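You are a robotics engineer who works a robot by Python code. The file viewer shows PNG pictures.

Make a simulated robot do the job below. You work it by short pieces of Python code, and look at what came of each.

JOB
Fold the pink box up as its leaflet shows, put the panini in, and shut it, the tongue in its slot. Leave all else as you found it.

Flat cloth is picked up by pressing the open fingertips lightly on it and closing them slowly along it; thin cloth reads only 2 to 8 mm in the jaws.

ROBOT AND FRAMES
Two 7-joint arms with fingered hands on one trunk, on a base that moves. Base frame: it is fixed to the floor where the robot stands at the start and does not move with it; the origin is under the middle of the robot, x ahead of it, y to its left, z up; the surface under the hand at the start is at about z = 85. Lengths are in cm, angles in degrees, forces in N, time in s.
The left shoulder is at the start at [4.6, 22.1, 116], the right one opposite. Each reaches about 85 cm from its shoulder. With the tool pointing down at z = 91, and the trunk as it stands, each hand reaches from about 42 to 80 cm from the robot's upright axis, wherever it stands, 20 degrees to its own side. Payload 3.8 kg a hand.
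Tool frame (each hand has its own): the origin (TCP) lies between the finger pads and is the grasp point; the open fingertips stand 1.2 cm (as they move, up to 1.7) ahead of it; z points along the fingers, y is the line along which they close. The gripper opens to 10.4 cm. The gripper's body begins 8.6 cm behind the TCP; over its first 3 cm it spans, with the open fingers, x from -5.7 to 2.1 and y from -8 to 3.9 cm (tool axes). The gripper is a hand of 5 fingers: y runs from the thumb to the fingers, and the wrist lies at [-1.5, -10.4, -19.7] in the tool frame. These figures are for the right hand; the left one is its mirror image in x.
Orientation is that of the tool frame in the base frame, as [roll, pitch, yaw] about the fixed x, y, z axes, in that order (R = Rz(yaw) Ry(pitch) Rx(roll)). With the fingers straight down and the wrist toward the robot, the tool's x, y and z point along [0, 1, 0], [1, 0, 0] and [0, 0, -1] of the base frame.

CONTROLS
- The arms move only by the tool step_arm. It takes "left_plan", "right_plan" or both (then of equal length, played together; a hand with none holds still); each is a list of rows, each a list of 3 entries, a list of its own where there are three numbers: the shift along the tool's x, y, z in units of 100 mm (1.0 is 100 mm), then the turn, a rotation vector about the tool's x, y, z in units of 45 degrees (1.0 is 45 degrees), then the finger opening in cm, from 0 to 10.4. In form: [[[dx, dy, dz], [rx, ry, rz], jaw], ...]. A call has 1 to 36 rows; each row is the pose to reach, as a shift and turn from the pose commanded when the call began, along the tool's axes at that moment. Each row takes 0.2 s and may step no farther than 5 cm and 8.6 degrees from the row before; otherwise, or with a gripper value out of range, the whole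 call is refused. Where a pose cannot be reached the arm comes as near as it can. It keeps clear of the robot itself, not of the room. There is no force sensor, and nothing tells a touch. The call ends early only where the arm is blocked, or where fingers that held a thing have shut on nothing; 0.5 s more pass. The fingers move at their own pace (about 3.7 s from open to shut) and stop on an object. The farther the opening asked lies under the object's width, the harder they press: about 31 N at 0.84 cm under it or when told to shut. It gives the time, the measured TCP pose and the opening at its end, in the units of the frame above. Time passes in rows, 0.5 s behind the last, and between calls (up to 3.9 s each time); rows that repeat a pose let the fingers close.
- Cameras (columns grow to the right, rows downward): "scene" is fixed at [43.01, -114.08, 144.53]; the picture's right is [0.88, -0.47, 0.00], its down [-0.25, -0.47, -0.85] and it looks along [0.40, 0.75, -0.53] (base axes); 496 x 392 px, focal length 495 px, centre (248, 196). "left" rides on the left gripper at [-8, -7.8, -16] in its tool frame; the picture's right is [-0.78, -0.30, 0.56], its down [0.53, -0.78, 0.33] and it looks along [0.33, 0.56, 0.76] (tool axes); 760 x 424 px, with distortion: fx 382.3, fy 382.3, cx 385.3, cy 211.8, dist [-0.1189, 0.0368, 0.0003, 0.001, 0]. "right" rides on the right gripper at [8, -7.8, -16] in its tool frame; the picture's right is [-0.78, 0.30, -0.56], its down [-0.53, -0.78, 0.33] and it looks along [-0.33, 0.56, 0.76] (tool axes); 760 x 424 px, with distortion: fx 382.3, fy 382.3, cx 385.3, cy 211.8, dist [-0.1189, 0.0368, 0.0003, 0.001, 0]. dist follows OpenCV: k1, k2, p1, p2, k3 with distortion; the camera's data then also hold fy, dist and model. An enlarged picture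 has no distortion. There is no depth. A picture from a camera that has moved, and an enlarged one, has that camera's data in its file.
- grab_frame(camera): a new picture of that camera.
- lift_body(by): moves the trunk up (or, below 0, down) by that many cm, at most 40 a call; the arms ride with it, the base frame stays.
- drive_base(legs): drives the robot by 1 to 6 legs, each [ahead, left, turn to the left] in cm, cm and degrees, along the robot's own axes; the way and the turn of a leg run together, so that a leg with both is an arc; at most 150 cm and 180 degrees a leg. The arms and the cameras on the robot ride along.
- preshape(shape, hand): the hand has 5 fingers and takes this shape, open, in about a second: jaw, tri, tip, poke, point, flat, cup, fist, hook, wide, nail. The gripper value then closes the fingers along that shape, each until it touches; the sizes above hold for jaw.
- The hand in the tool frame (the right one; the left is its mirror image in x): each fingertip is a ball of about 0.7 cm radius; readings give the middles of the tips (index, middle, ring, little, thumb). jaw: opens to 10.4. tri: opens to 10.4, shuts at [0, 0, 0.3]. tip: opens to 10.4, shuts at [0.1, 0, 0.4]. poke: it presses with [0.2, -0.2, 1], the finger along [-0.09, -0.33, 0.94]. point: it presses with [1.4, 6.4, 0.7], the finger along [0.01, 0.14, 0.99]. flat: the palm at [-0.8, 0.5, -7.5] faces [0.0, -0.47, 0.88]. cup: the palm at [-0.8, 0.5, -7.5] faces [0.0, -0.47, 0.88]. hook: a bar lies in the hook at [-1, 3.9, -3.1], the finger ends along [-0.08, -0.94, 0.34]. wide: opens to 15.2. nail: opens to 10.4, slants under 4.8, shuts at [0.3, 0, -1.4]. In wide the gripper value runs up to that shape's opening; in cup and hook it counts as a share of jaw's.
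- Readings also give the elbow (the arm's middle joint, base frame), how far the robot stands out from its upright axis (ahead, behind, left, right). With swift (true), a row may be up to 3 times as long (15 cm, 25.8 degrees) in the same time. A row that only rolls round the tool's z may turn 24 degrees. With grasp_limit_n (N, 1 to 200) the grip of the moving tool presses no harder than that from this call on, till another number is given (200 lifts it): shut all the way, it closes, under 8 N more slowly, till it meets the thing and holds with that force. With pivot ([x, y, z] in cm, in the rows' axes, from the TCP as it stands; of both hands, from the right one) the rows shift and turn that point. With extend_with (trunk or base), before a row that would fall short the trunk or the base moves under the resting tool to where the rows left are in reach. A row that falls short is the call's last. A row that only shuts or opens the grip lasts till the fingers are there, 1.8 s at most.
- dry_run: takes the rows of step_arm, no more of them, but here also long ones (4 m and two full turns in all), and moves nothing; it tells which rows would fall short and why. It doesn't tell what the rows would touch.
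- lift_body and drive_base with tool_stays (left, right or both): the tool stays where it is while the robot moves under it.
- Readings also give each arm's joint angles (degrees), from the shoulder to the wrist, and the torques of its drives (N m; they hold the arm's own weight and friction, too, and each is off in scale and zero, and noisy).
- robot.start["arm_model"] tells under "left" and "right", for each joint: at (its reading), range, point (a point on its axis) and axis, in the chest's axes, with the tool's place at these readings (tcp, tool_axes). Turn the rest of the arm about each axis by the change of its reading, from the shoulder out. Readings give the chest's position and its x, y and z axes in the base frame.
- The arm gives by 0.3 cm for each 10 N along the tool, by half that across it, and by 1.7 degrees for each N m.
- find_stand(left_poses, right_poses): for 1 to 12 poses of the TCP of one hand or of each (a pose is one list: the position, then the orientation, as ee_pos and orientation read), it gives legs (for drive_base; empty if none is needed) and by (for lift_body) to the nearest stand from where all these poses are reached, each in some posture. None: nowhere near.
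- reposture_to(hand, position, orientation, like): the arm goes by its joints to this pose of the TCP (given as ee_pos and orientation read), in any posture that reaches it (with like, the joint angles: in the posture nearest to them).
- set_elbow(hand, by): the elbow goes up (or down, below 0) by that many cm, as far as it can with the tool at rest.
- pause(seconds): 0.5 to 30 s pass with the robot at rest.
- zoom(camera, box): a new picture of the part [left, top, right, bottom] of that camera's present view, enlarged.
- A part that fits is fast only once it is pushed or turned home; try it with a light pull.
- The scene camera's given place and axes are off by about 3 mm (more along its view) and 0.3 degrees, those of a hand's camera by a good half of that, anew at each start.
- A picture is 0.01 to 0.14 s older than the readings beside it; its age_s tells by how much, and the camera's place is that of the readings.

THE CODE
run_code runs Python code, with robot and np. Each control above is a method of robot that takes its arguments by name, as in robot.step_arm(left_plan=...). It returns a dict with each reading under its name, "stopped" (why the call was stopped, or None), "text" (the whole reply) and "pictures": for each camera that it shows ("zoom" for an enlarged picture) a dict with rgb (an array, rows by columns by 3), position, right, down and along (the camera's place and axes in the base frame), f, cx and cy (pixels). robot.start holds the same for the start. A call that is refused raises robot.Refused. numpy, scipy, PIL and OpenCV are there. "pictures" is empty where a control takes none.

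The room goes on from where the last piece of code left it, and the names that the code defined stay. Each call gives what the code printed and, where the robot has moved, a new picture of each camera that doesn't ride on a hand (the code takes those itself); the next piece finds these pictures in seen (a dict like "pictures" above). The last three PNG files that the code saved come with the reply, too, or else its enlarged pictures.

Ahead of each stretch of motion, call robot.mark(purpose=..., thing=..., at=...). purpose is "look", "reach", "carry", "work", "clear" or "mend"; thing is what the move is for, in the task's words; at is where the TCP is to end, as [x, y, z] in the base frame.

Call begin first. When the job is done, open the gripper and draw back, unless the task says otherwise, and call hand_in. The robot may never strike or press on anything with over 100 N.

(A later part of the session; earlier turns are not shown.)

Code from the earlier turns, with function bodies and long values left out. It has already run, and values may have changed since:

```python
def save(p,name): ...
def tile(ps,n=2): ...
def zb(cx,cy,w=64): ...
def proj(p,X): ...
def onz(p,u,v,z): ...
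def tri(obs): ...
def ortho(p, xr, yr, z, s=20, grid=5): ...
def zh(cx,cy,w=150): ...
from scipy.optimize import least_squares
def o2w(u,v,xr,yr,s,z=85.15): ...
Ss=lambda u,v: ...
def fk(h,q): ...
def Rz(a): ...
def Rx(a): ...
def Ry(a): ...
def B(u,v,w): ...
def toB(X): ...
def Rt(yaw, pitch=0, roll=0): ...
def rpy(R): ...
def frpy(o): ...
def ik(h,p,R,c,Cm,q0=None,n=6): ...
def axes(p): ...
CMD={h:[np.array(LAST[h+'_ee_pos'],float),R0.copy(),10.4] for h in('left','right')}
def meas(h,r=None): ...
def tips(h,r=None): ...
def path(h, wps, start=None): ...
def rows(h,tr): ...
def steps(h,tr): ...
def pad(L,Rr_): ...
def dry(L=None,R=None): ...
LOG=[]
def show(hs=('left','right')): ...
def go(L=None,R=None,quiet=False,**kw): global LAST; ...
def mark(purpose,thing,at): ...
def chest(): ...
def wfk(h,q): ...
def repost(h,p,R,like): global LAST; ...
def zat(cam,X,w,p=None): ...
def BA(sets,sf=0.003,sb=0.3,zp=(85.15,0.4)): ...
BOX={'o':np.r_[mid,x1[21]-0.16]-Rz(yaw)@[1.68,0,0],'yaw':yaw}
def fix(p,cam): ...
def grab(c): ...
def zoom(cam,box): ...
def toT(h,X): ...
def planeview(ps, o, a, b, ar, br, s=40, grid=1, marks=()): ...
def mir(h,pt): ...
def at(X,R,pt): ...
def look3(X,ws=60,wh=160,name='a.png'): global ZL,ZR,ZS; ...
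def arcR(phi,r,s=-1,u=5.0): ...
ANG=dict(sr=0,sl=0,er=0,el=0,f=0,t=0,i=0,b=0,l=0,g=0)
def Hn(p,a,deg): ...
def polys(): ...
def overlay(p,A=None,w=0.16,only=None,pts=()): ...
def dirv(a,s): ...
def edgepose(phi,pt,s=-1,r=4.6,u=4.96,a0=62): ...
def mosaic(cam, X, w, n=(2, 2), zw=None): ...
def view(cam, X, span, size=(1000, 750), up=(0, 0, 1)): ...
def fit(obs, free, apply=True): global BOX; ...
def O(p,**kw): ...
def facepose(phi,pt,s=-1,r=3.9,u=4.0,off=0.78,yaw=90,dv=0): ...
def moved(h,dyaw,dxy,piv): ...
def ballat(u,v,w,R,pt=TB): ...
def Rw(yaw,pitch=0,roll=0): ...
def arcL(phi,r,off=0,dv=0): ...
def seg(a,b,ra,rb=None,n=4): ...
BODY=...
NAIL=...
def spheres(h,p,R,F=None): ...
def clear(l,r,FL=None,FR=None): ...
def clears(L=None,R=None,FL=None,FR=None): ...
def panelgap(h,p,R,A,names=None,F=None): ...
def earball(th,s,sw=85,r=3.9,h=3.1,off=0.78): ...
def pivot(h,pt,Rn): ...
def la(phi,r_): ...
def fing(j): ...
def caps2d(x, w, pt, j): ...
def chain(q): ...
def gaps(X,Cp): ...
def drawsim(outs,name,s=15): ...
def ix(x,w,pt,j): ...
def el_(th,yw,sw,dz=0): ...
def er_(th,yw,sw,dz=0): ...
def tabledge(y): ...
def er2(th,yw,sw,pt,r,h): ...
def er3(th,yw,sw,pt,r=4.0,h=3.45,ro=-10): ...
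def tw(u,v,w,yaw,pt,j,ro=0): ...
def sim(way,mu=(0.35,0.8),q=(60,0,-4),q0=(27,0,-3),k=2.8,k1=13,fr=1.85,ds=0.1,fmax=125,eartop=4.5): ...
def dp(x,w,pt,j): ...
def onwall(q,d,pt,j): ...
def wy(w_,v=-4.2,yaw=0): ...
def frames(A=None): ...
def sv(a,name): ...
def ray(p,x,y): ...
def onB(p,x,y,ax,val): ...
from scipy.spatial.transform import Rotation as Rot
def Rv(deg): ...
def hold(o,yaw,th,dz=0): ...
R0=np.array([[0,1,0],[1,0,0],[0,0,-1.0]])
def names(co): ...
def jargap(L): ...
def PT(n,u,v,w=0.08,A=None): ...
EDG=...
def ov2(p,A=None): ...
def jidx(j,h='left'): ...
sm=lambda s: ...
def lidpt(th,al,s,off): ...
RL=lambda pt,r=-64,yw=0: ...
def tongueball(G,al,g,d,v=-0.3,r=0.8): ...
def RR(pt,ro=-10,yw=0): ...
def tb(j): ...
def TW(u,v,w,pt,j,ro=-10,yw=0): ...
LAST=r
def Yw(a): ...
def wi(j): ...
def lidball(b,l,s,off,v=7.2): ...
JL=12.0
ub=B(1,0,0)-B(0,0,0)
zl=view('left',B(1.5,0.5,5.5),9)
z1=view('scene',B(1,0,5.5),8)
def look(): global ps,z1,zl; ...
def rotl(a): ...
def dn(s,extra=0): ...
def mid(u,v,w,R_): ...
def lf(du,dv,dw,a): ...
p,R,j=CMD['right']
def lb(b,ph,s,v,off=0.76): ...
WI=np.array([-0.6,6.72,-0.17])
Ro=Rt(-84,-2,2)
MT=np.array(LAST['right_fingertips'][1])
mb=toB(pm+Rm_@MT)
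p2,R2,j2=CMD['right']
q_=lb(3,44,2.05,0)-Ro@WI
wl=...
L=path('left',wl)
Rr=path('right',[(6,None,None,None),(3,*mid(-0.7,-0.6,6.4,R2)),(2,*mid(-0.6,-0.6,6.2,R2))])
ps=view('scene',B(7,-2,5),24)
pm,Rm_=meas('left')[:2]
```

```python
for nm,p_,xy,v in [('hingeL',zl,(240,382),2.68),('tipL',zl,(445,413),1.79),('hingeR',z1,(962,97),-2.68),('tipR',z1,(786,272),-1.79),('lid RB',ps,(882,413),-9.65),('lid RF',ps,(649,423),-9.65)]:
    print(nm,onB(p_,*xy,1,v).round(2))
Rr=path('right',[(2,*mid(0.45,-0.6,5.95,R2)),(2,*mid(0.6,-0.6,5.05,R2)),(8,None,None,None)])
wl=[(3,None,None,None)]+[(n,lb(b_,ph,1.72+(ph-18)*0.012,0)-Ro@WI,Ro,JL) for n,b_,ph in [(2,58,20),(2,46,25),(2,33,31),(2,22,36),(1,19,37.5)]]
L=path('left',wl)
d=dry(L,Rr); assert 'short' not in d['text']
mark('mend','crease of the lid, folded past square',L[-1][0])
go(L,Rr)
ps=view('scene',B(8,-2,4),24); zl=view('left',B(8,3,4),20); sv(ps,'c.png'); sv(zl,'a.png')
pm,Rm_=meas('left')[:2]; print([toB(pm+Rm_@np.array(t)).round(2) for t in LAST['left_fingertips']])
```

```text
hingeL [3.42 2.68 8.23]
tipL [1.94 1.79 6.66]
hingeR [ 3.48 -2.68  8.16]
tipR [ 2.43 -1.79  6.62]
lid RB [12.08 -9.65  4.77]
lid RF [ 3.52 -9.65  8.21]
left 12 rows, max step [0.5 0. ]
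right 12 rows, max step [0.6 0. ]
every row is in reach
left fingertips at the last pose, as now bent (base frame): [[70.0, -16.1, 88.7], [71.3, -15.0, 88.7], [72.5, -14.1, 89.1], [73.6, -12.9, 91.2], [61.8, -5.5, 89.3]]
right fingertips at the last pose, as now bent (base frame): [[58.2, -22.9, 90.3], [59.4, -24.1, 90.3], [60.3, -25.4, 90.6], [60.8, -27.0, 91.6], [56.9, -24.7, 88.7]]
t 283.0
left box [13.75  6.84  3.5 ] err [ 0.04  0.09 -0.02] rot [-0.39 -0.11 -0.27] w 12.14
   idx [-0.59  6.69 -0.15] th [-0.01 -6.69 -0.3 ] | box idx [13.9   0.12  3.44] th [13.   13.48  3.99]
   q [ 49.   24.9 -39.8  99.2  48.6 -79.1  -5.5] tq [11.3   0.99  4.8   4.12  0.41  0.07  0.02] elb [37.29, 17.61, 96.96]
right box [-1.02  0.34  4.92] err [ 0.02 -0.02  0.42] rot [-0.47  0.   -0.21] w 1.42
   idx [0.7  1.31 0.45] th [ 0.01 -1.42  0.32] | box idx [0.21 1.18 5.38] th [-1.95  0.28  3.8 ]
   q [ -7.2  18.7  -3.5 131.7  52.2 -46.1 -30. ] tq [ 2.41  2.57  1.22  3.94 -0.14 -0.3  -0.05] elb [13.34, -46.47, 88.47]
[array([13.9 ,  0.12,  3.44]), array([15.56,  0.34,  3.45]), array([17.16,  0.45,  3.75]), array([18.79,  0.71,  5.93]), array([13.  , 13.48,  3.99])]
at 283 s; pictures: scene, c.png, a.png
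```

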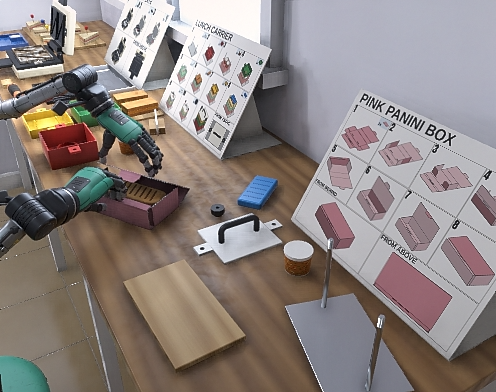

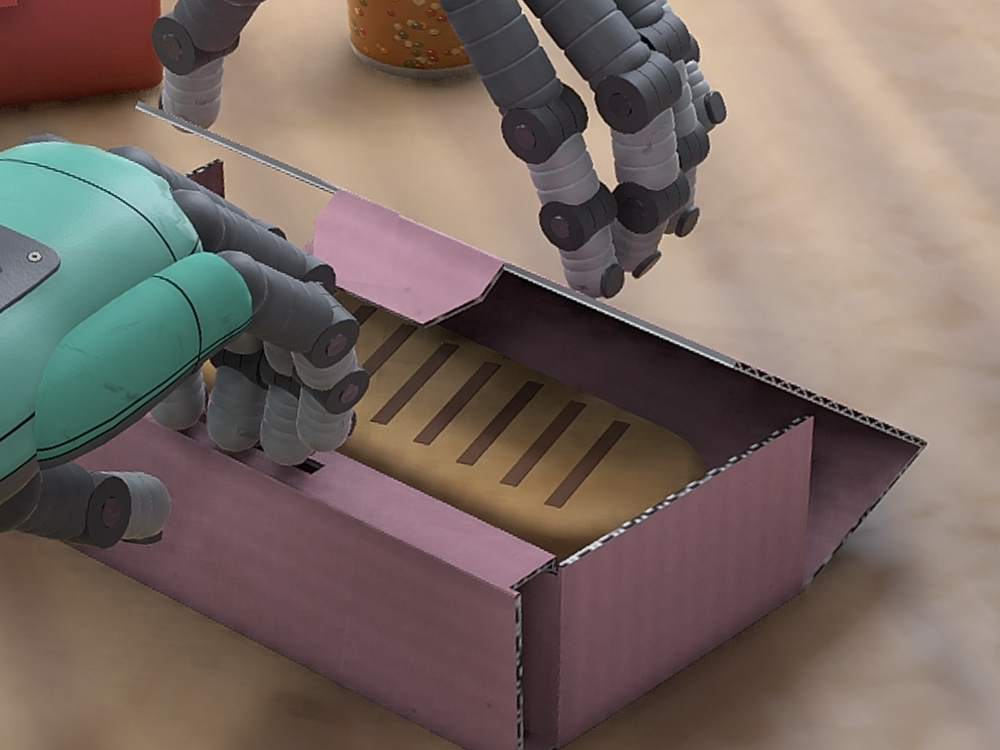

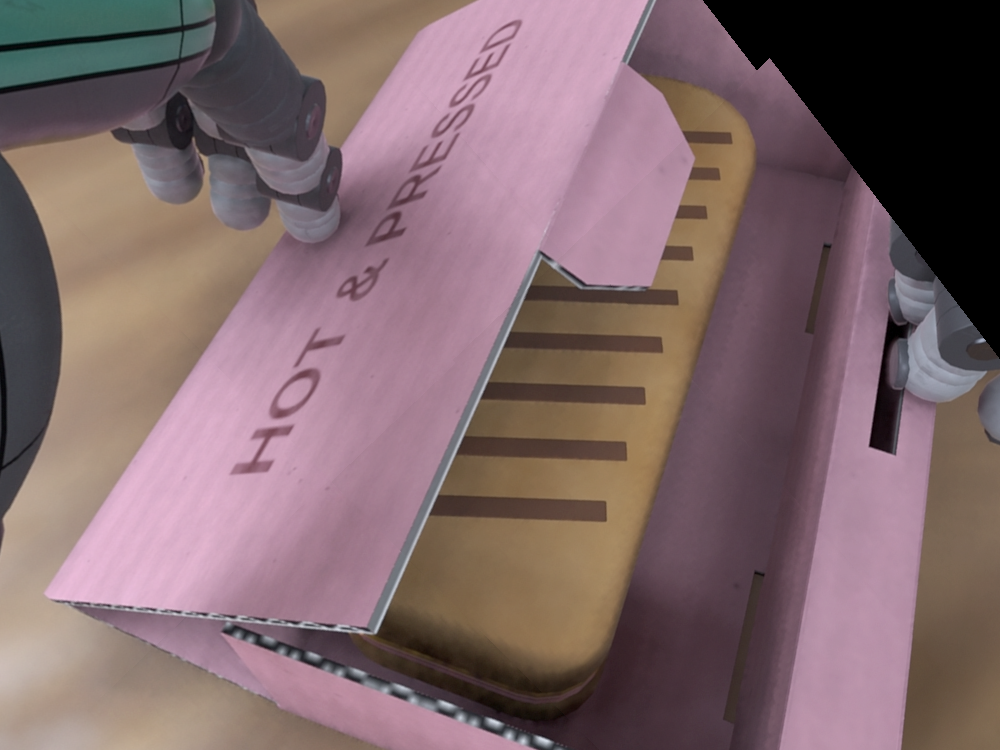

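```python
Q={nm:onB(ps,*xy,1,v) for nm,xy,v in [('hl',(925,443),-9.65),('front',(735,365),-9.65),('hb',(806,587),-9.65),('C',(811,417),-9.6),('srf',(560,566),-9.6),('hg',(503,267),-2.68),('tip',(425,324),-1.79)]}
for k,v in Q.items(): print(k,v.round(2))
an=lambda a,b:np.degrees(np.arctan2(Q[b][2]-Q[a][2],Q[b][0]-Q[a][0]))%360
print('b',an('hb','hl'),'alpha',an('hl','front'),'tongue',an('hg','tip'))
```

```text
hl [14.88 -9.65  2.1 ]
front [ 7.43 -9.65  7.47]
hb [10.38 -9.65  0.11]
C [10.38 -9.6   4.79]
srf [ 1.53 -9.6   4.87]
hg [ 7.35 -2.68  7.47]
tip [ 5.61 -1.79  6.33]
b 23.893841677934397 alpha 144.1827830508741 tongue 213.14308345248025
at 283 s; pictures: none, as the robot has not moved
```

```python
p,R,j=CMD['left']; wz=np.array([0,0,1.0])
L=path('left',[(2,p+0.33*ub-0.9*wz,R,j),(2,p+0.45*ub-1.75*wz,R,j),(11,None,None,None)])
RT=lambda j:np.array([0.0,-j/2-0.72,0.3])
def TH(u,v,w,pt,j): R_=Rt(2,pt,0); return B(u,v,w)-R_@RT(j),R_,j
Rr=path('right',[(4,None,None,None),(4,*TH(-1.5,0.2,7.0,33,1.8)),(7,*TH(6.3,0.3,8.0,27,2.3))])
d=dry(L,Rr); clears(L,Rr); assert 'short' not in d['text']
mark('mend','creases of the lid and the tongue',Rr[-1][0])
go(L,Rr)
ps=view('scene',B(9,-2,4),22); zl=view('left',B(9,3,4),18); sv(ps,'c.png'); sv(zl,'a.png')
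pm,Rm_=meas('right')[:2]; print([toB(pm+Rm_@np.array(t)).round(2) for t in LAST['right_fingertips']])
```

```text
left 15 rows, max step [0.5 0. ]
right 15 rows, max step [1.4 1.5]
every row is in reach
left fingertips at the last pose, as now bent (base frame): [[70.3, -15.9, 87.0], [71.6, -14.8, 87.0], [72.9, -13.8, 87.3], [74.0, -12.6, 89.5], [62.2, -5.2, 87.6]]
right fingertips at the last pose, as now bent (base frame): [[65.7, -17.9, 94.7], [66.8, -19.3, 94.7], [67.7, -20.6, 95.0], [68.1, -22.1, 96.2], [64.1, -19.9, 93.5]]
hand-hand (2.8, 'palm', 'index', 14)
t 286.9
left box [14.3   6.69  1.83] err [ 0.14 -0.06  0.06] rot [-0.49 -0.11 -0.27] w 12.24
   idx [-0.59  6.69 -0.15] th [-0.01 -6.69 -0.3 ] | box idx [14.45 -0.03  1.79] th [13.55 13.32  2.3 ]
   q [ 47.6  25.1 -40.1  97.8  48.1 -76.6  -6.8] tq [11.25 -0.47  4.12  4.1   0.43 -0.01  0.01] elb [36.9, 17.69, 96.79]
right box [7.93 0.42 9.02] err [ 0.1   0.06 -0.1 ] rot [-0.    0.08 -0.16] w 2.34
   idx [0.65 1.85 0.39] th [-0.02 -1.92  0.27] | box idx [9.73 1.14 9.51] th [6.35 0.34 7.91]
   q [ 19.9  11.9 -16.6 121.9  28.8 -65.8  -8.2] tq [ 9.15 -0.18  2.09  6.49  0.21  1.09 -0.02] elb [26.52, -42.29, 88.72]
[array([9.73, 1.14, 9.51]), array([ 9.88, -0.65,  9.56]), array([ 9.76, -2.36,  9.88]), array([ 9.39, -3.76, 11.1 ]), array([6.35, 0.34, 7.91])]
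at 287 s; pictures: scene, c.png, a.png
```

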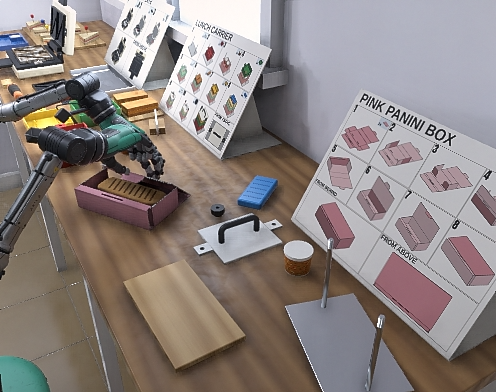

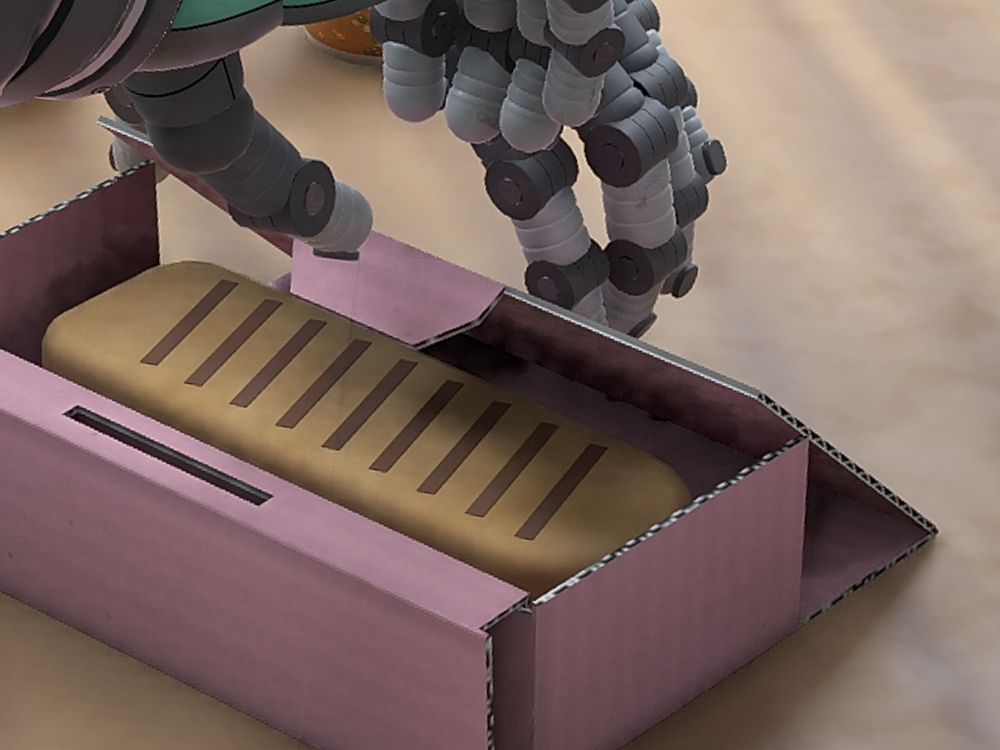

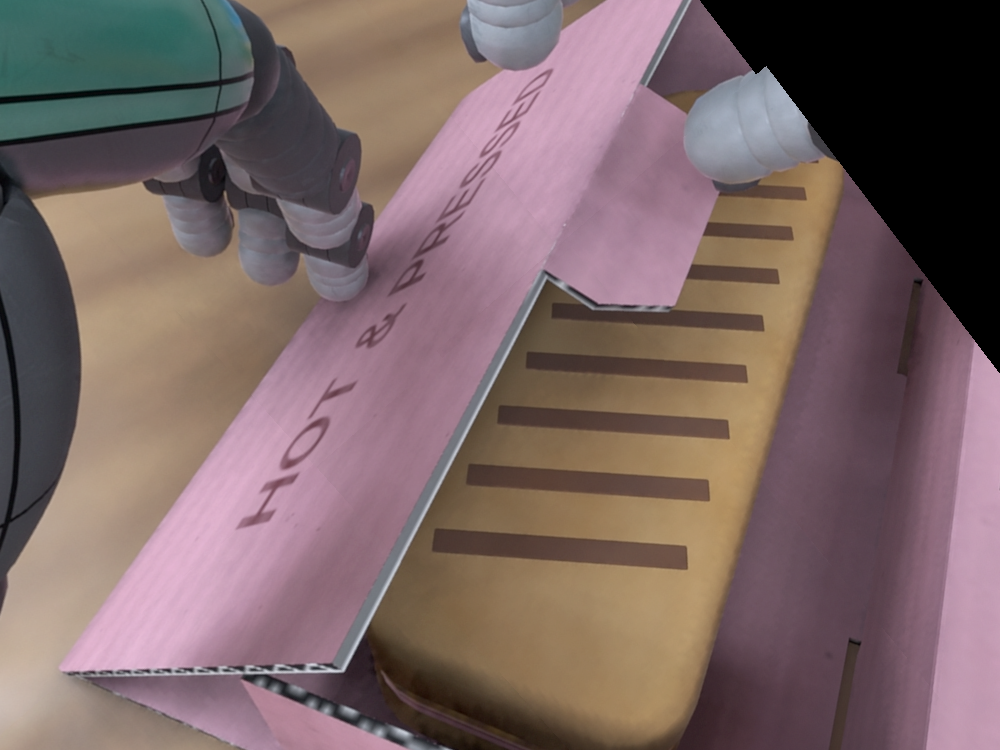

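```python
Q={nm:onB(p_,*xy,1,v) for nm,p_,xy,v in [('hl',ps,(936,531),-9.65),('front',ps,(760,396),-9.65),('hb',ps,(802,621),-9.65),('C',ps,(807,437),-9.6),('srf',ps,(534,603),-9.6),('hg',ps,(504,292),-2.68),('tip',ps,(421,346),-1.79),('hgL',zl,(546,276),2.68),('tipL',zl,(673,309),1.79)]}
for k,v in Q.items(): print(k,v.round(2))
print('b',an('hb','hl'),'alpha',an('hl','front'),'tongue',an('hg','tip'))
G0=(Q['hg']+Q['hgL'])/2; al=an('hl','front')
wr=[]
for n,g_,j_ in [(2,72,2.3),(2,100,2.2),(2,124,1.8),(2,143,1.3)]:
    X=toB(tongueball(G0,al,g_,1.4,0.3,0.8)); print(X.round(2)); wr.append((n,*TH(X[0],0.3,X[2],27,j_)))
Rr=path('right',wr); d=dry(None,Rr); clears(None,Rr); assert 'short' not in d['text']
mark('mend','tongue, creased again',Rr[-1][0])
go(None,Rr,grasp_limit_n=10)
ps=view('scene',B(9,-2,5),12); zl=view('left',B(8.5,2,6),9); sv(ps,'c.png'); sv(zl,'a.png')
pm,Rm_=meas('right')[:2]; print([toB(pm+Rm_@np.array(t)).round(2) for t in LAST['right_fingertips']])
```

```text
hl [15.   -9.65  0.33]
front [ 8.53 -9.65  6.62]
hb [10.23 -9.65  0.24]
C [10.25 -9.6   4.85]
srf [ 1.46 -9.6   4.86]
hg [ 8.36 -2.68  6.6 ]
tip [ 6.67 -1.79  5.64]
hgL [8.34 2.68 6.48]
tipL [6.36 1.79 5.63]
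b 1.0474424745678295 alpha 135.8243562415453 tongue 209.45606658883668
[6.74 0.3  6.59]
[6.9  0.3  5.83]
[7.31 0.3  5.3 ]
[7.77 0.3  5.03]
right 8 rows, max step [0.8 0. ]
every row is in reach
right fingertips at the last pose, as now bent (base frame): [[66.9, -17.1, 91.7], [68.0, -18.4, 91.7], [68.8, -19.9, 92.1], [69.4, -21.3, 93.3], [64.6, -19.6, 90.1]]
hand-hand (0.9, 'palm', 'index', 7)
t 288.9
left box [14.27  6.66  1.84] err [ 0.11 -0.09  0.07] rot [-0.39 -0.11 -0.27] w 12.23
   idx [-0.69  6.59 -0.15] th [-0.01 -6.69 -0.3 ] | box idx [14.31  0.03  1.78] th [13.52 13.29  2.33]
   q [ 47.7  25.1 -40.1  97.8  48.1 -76.7  -6.7] tq [10.92  0.    4.06  4.3   0.5  -0.01 -0.05] elb [36.9, 17.69, 96.79]
right box [8.95 0.4  5.94] err [0.09 0.06 0.02] rot [-0.    0.08 -0.16] w 1.46
   idx [0.69 0.97 0.3 ] th [-0.04 -0.99  0.07] | box idx [9.92 1.12 6.11] th [8.1  0.32 5.43]
   q [ 18.6  13.3 -18.7 117.8  28.7 -59.6  -8.8] tq [ 9.31 -0.63  2.13  6.38  0.1   1.24 -0.05] elb [25.66, -43.0, 88.5]
[array([9.92, 1.12, 6.11]), array([10.25, -0.6 ,  6.28]), array([ 9.91, -2.4 ,  6.34]), array([ 9.55, -3.73,  7.57]), array([8.1 , 0.32, 5.43])]
at 289 s; pictures: scene, c.png, a.png
```

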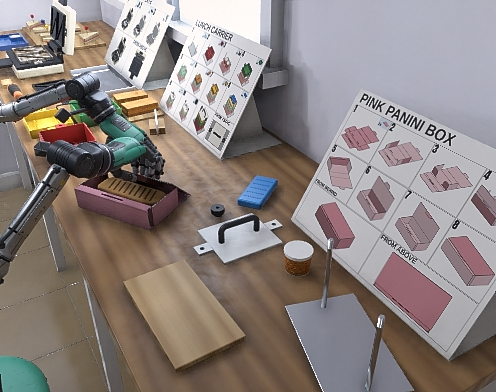

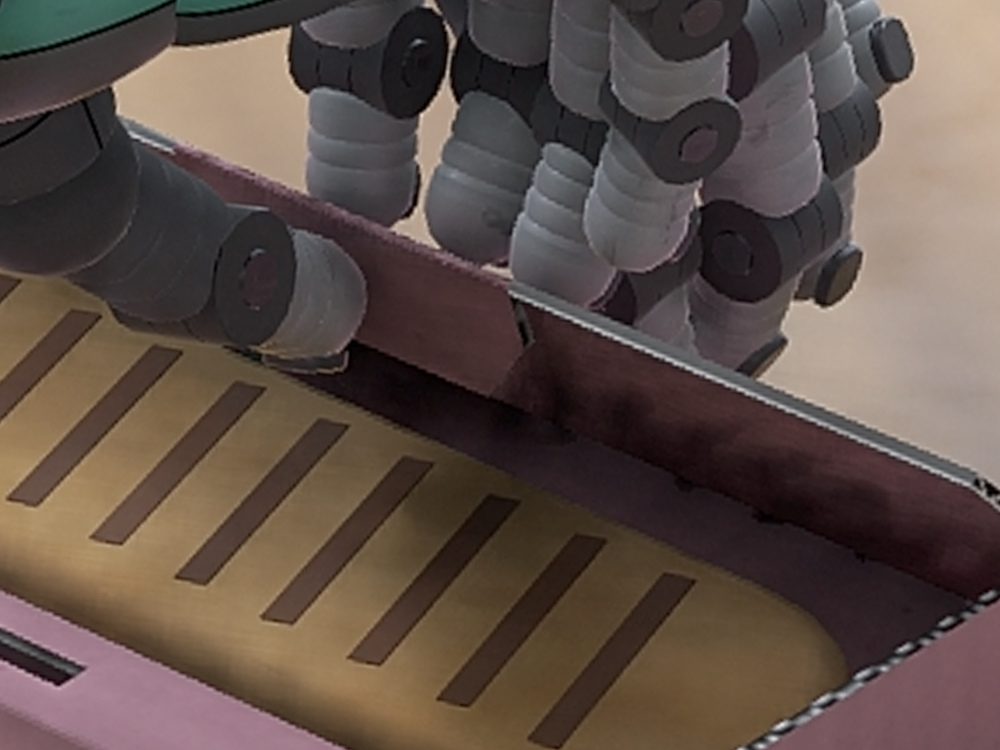

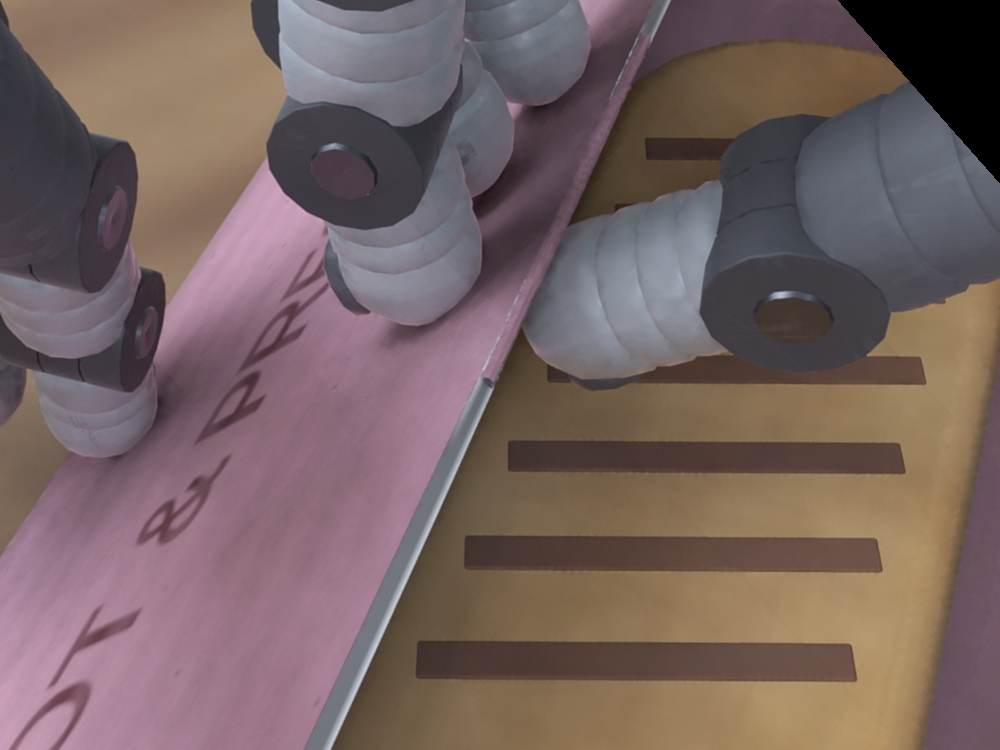

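```python
import inspect
show()
print(ANG)
look()
```

```text
left box [14.27  6.66  1.84] err [ 0.11 -0.09  0.07] rot [-0.39 -0.11 -0.27] w 12.23
   idx [-0.69  6.59 -0.15] th [-0.01 -6.69 -0.3 ] | box idx [14.31  0.03  1.78] th [13.52 13.29  2.33]
   q [ 47.7  25.1 -40.1  97.8  48.1 -76.7  -6.7] tq [10.92  0.    4.06  4.3   0.5  -0.01 -0.05] elb [36.9, 17.69, 96.79]
right box [8.95 0.4  5.94] err [0.09 0.06 0.02] rot [-0.    0.08 -0.16] w 1.46
   idx [0.69 0.97 0.3 ] th [-0.04 -0.99  0.07] | box idx [9.92 1.12 6.11] th [8.1  0.32 5.43]
   q [ 18.6  13.3 -18.7 117.8  28.7 -59.6  -8.8] tq [ 9.31 -0.63  2.13  6.38  0.1   1.24 -0.05] elb [25.66, -43.0, 88.5]
{'sr': np.float64(89.07223269278431), 'sl': np.float64(88.68602452223021), 'er': 88, 'el': 88, 'f': np.float64(90.46958451131975), 't': 90, 'i': 90, 'b': 80, 'l': 82, 'g': np.float64(72.88267745043991), 'px': 0, 'rl': 0, 'th': 0}
at 289 s; pictures: a.png, b.png, c.png
```

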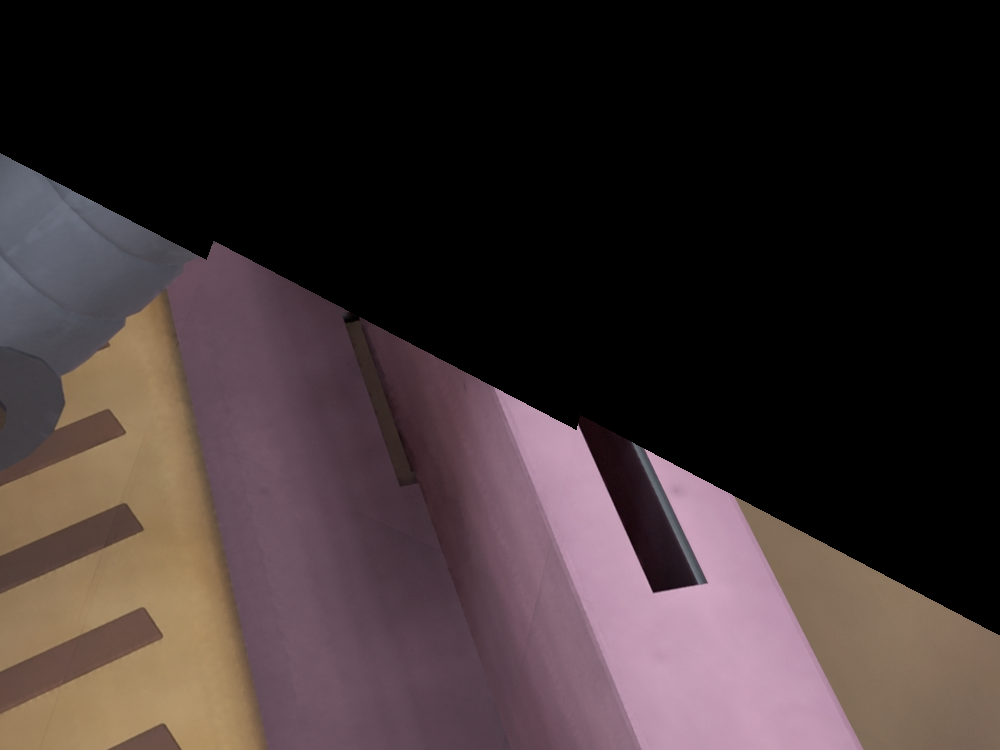

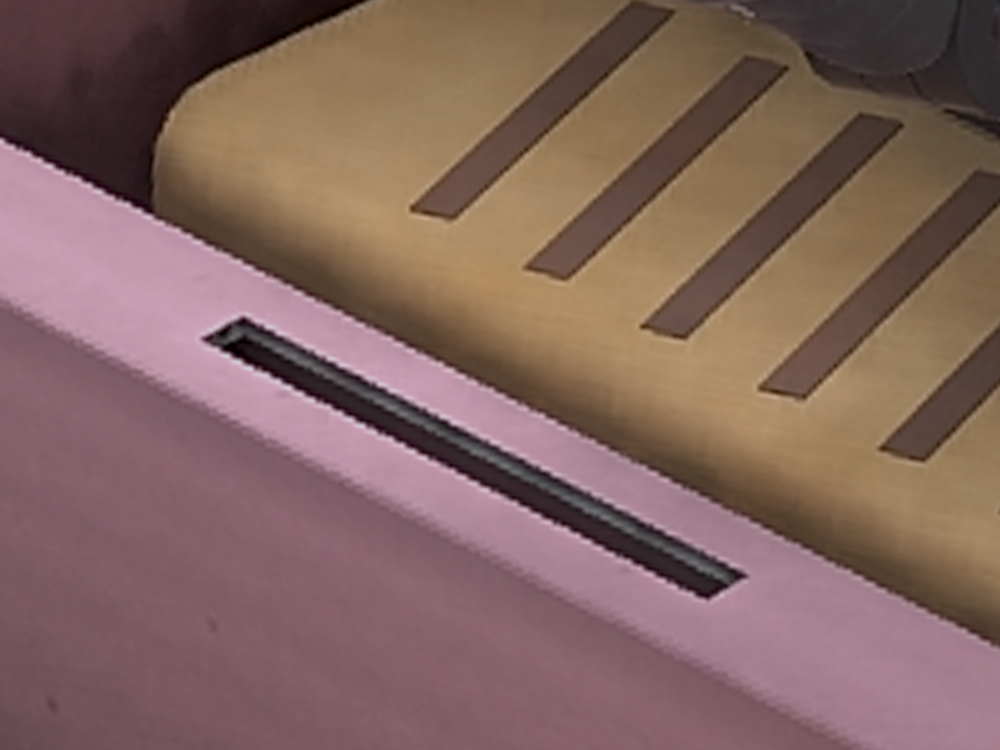

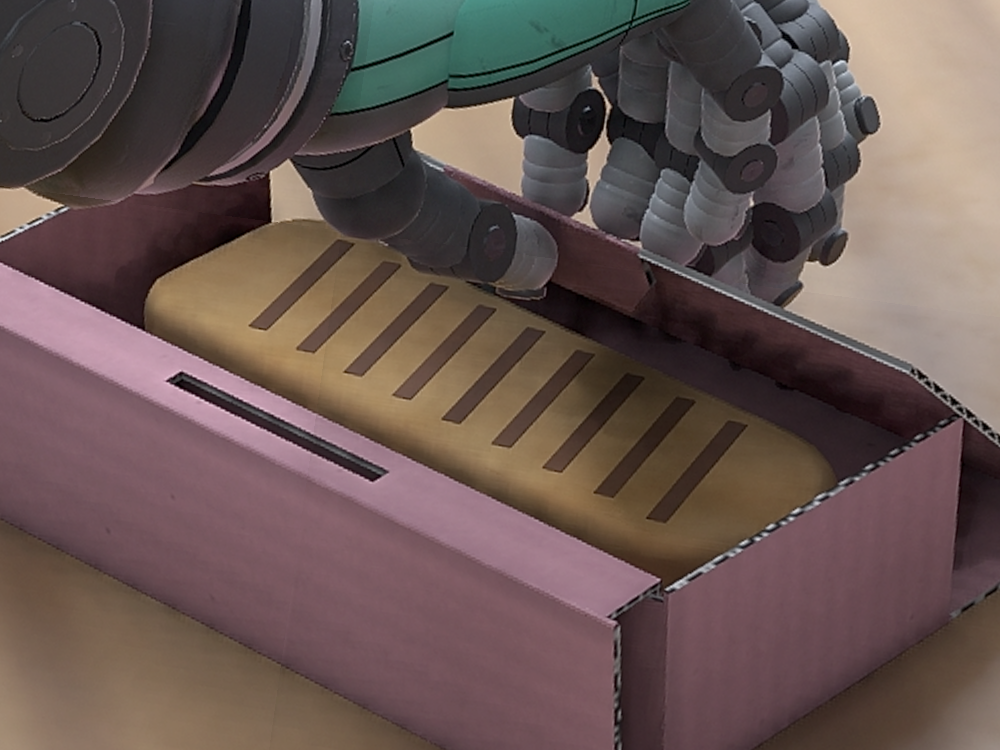

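```python
import os
print(os.getcwd(), sorted(os.listdir('.'))[:100])
p=grab('scene'); sv(p,'a.png')
pw=view('scene',B(7,0,8),55); sv(pw,'b.png')
pr=grab('right'); pl=grab('left')
sv(np.vstack([np.asarray(pl['rgb']),np.asarray(pr['rgb'])]),'c.png')
```

```text
/workdir/runs/start0 ['.link', '.mark', '.new', '.shown', 'a.png', 'b.png', 'c.png', 'now.json', 'pics', 'printed.txt']
at 289 s; pictures: a.png, b.png, c.png
```

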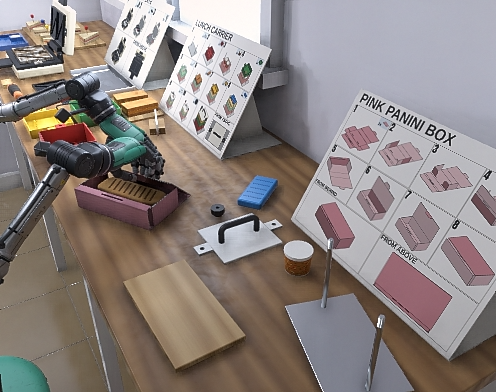

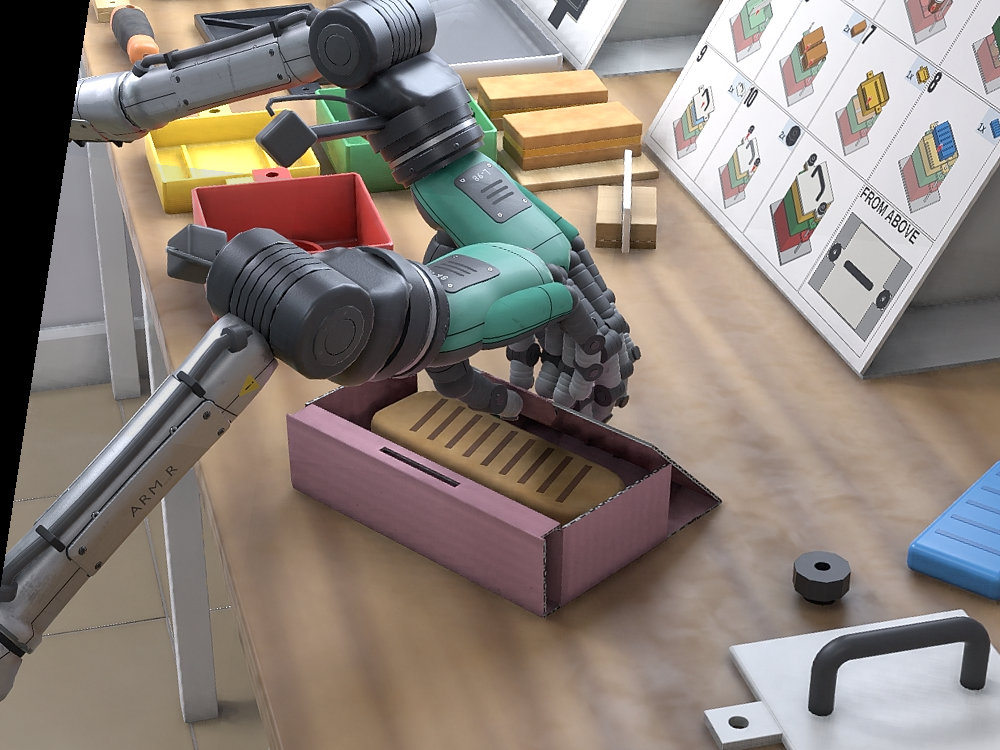

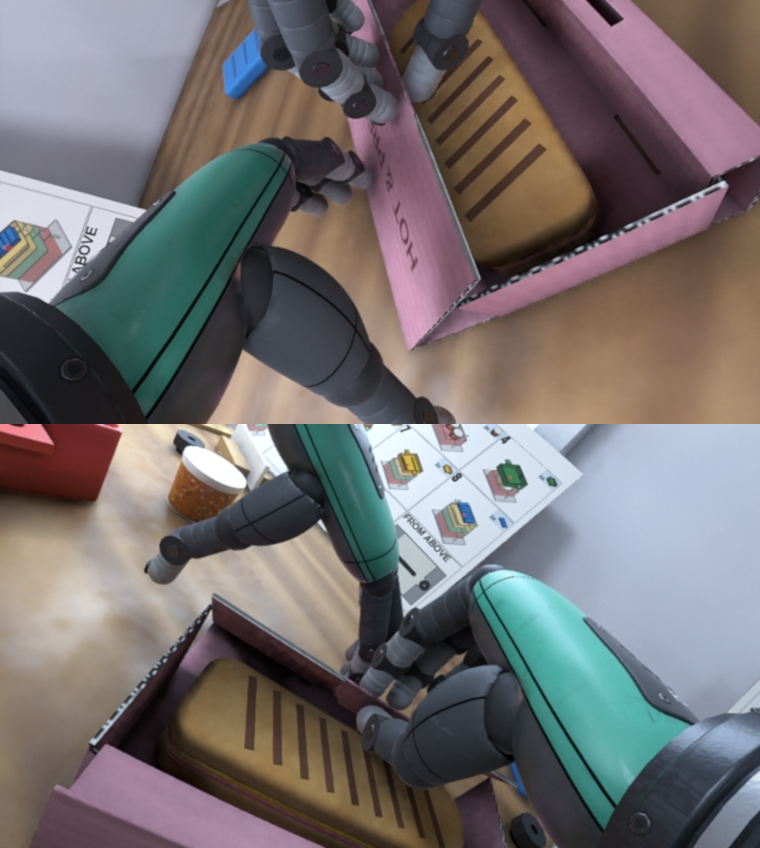

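```python
a=zoom('scene',[395,180,496,290]); sv(a,'a.png')
b=zoom('scene',[300,85,496,240]); sv(b,'b.png')
c=zoom('scene',[300,180,470,340]); sv(c,'c.png')
print(EDG)
```

```text
{'base': [(0, -9.56), (10.42, -9.56), (10.42, 9.56), (0, 9.56)], 'sr': [(1.48, -9.56), (10.32, -9.56), (10.32, -14.4), (1.48, -14.4)], 'sl': [(1.48, 9.56), (10.32, 9.56), (10.32, 14.4), (1.48, 14.4)], 'f': [(0, 9.64), (0, -9.64), (-4.64, -9.64), (-4.64, 9.64)], 't': [(-4.64, 9.35), (-4.64, -9.35), (-6.3, -9.35), (-6.3, 9.35)], 't_': [(-5.14, 2.87), (-5.14, -2.87), (-5.63, -2.87), (-5.63, 2.87)], 'b': [(10.42, 9.65), (10.42, -9.65), (15.3, -9.65), (15.3, 9.65)], 'l': [(15.3, 9.65), (15.3, -9.65), (24.96, -9.65), (24.96, 9.65)], 'g': [(24.96, 2.68), (26.1, 2.68), (27.16, 1.79), (27.16, -1.79), (26.1, -2.68), (24.96, -2.68)]}
at 289 s; pictures: a.png, b.png, c.png
```

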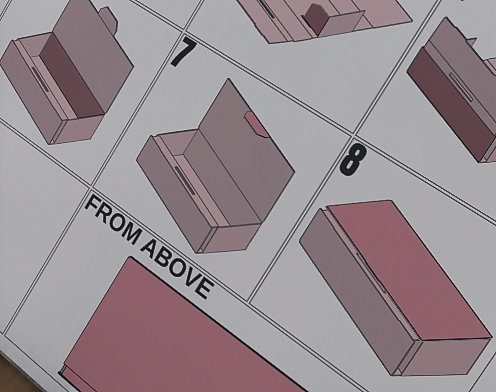

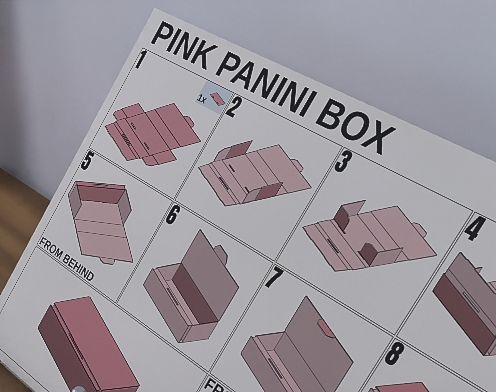

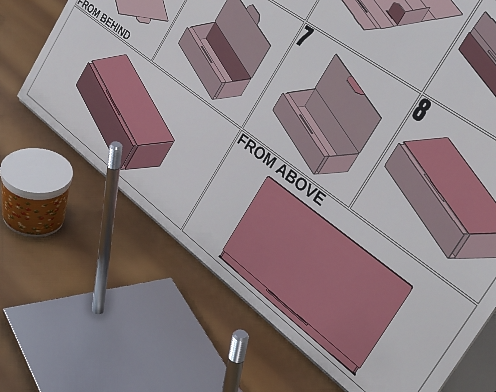

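```python
def ypr(R_):
    M=R0.T@Rz(-BOX['yaw'])@R_
    # find yaw,pitch,roll numerically
    s=least_squares(lambda x:Rot.from_matrix(Rt(*x).T@R_).as_rotvec(),[0,10,0]); return np.round(s.x,0)
print(len(LOG))
for c,r in LOG[-34:]:
    s='t%.0f '%r['t']
    for h in ('left','right'):
        tb=toB(tips(h,r)); s+='%s ypr %s j %.1f idx %s th %s | '%(h[0].upper(),ypr(c[h][1]),c[h][2],np.round(tb[0],1),np.round(tb[4],1))
    print(s)
print(BODY); print(NAIL); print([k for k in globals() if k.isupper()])
```

```text
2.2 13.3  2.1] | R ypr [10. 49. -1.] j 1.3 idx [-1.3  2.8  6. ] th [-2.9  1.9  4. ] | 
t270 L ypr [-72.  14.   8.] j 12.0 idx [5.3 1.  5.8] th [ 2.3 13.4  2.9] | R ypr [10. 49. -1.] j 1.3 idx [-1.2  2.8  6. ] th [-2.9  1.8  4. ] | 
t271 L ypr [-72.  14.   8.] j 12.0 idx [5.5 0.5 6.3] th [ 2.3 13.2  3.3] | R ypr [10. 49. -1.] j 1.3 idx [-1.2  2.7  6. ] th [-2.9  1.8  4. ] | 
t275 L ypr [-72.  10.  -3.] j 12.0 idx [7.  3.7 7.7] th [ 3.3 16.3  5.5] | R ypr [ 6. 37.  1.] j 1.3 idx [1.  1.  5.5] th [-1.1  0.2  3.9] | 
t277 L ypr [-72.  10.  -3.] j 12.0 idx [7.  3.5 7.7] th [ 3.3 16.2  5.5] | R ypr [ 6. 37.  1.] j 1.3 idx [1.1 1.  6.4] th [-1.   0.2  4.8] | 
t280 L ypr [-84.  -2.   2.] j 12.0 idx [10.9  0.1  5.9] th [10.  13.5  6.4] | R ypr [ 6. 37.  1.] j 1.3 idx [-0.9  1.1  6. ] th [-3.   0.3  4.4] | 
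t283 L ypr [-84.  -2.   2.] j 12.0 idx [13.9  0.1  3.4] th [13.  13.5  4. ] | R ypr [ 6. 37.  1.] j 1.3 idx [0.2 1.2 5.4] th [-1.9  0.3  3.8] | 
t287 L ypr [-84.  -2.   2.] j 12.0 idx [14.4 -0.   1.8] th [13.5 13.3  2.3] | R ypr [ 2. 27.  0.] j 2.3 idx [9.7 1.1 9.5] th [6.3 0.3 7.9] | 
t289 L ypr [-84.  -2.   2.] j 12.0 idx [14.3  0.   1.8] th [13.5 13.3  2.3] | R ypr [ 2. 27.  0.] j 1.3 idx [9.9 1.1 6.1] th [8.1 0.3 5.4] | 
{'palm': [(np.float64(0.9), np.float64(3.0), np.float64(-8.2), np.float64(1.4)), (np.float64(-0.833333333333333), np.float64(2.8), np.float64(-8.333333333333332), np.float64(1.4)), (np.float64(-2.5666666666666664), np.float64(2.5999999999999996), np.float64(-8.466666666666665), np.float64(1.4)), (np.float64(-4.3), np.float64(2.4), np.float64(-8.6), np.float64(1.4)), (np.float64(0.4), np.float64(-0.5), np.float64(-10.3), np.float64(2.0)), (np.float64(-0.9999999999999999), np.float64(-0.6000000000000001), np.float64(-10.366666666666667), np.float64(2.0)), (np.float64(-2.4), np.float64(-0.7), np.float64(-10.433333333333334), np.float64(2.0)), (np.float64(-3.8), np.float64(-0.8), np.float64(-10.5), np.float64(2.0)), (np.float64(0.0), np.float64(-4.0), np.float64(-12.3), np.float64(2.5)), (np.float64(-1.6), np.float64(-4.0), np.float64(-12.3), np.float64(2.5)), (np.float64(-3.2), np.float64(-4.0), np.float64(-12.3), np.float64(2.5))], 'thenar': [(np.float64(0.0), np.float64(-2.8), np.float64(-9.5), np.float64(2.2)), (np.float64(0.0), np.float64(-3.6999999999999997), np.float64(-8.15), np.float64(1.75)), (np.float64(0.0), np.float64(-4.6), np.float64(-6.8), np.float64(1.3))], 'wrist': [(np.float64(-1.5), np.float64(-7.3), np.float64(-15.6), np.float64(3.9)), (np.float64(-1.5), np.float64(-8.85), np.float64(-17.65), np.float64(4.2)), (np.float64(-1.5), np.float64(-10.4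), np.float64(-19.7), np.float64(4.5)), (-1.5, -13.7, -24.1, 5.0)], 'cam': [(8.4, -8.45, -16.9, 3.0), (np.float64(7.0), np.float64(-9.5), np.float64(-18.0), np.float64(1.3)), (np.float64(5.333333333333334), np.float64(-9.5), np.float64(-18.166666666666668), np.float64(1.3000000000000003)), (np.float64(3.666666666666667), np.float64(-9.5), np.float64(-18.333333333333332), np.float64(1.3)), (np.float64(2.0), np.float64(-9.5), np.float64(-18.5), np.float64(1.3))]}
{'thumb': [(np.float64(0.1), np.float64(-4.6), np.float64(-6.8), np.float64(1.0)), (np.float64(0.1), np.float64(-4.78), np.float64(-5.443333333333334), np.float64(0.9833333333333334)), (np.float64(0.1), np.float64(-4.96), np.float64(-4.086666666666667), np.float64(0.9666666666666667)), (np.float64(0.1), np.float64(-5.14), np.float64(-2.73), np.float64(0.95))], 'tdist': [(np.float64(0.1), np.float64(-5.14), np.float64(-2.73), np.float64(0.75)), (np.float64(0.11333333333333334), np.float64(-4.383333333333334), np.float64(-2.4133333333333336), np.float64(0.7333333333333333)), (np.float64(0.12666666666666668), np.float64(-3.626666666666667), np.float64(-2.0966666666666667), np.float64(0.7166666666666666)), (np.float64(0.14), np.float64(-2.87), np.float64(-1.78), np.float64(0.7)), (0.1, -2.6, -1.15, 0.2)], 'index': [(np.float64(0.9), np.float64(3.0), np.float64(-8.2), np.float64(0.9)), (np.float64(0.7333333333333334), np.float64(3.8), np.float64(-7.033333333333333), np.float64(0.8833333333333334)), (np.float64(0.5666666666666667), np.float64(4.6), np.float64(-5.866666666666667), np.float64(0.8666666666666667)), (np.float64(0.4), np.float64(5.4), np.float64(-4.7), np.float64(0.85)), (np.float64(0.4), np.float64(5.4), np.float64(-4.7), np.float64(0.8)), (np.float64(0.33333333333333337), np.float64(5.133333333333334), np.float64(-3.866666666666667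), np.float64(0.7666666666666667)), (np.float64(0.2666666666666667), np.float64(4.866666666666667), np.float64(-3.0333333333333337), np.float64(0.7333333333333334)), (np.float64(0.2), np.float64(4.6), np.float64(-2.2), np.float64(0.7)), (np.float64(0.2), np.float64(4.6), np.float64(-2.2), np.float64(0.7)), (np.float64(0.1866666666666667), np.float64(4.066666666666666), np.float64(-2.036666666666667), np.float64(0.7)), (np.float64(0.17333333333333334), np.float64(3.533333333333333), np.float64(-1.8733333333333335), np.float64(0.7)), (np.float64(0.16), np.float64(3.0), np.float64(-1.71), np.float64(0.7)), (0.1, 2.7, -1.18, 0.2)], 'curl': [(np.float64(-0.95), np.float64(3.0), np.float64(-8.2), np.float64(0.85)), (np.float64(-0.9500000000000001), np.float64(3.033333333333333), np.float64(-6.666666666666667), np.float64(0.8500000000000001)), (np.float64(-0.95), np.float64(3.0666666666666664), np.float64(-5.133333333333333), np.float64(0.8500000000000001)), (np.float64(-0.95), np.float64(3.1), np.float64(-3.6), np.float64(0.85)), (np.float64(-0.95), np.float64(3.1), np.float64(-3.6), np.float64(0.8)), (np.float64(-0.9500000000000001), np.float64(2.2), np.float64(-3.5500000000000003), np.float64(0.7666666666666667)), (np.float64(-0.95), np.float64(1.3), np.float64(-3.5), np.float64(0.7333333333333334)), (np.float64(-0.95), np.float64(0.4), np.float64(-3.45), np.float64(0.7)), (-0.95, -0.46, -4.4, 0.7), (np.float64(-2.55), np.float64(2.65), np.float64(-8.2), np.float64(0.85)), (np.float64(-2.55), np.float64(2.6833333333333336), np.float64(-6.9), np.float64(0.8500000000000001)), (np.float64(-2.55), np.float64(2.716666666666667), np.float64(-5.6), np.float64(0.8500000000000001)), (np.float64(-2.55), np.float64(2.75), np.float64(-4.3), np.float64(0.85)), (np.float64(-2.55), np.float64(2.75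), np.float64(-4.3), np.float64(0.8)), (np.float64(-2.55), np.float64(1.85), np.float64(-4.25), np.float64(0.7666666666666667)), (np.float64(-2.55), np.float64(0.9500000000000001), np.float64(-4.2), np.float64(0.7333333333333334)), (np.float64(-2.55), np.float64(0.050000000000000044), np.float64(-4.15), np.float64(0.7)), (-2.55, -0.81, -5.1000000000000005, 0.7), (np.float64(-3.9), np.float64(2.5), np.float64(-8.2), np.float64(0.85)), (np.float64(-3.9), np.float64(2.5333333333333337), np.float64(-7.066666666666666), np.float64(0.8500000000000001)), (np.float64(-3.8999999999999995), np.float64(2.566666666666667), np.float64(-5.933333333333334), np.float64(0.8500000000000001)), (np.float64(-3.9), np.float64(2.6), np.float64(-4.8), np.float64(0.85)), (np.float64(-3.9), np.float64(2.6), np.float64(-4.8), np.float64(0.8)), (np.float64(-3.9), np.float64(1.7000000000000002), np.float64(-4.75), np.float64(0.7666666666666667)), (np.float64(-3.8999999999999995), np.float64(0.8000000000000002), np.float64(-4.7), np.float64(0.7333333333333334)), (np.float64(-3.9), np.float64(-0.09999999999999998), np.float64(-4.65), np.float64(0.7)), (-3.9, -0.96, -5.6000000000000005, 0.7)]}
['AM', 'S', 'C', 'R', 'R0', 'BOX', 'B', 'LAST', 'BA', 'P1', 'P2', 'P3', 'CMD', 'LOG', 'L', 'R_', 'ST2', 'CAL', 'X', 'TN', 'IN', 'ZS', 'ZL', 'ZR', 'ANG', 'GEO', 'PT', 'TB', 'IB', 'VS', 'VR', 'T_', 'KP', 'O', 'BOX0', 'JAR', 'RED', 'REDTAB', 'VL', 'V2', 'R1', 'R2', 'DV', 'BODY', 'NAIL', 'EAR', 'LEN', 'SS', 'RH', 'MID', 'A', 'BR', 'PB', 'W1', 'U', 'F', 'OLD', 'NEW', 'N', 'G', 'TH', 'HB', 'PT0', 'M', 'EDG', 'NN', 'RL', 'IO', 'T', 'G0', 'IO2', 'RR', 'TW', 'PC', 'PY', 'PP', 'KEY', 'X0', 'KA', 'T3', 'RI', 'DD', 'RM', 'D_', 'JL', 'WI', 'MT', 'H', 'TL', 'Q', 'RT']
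at 289 s; pictures: none, as the robot has not moved
```

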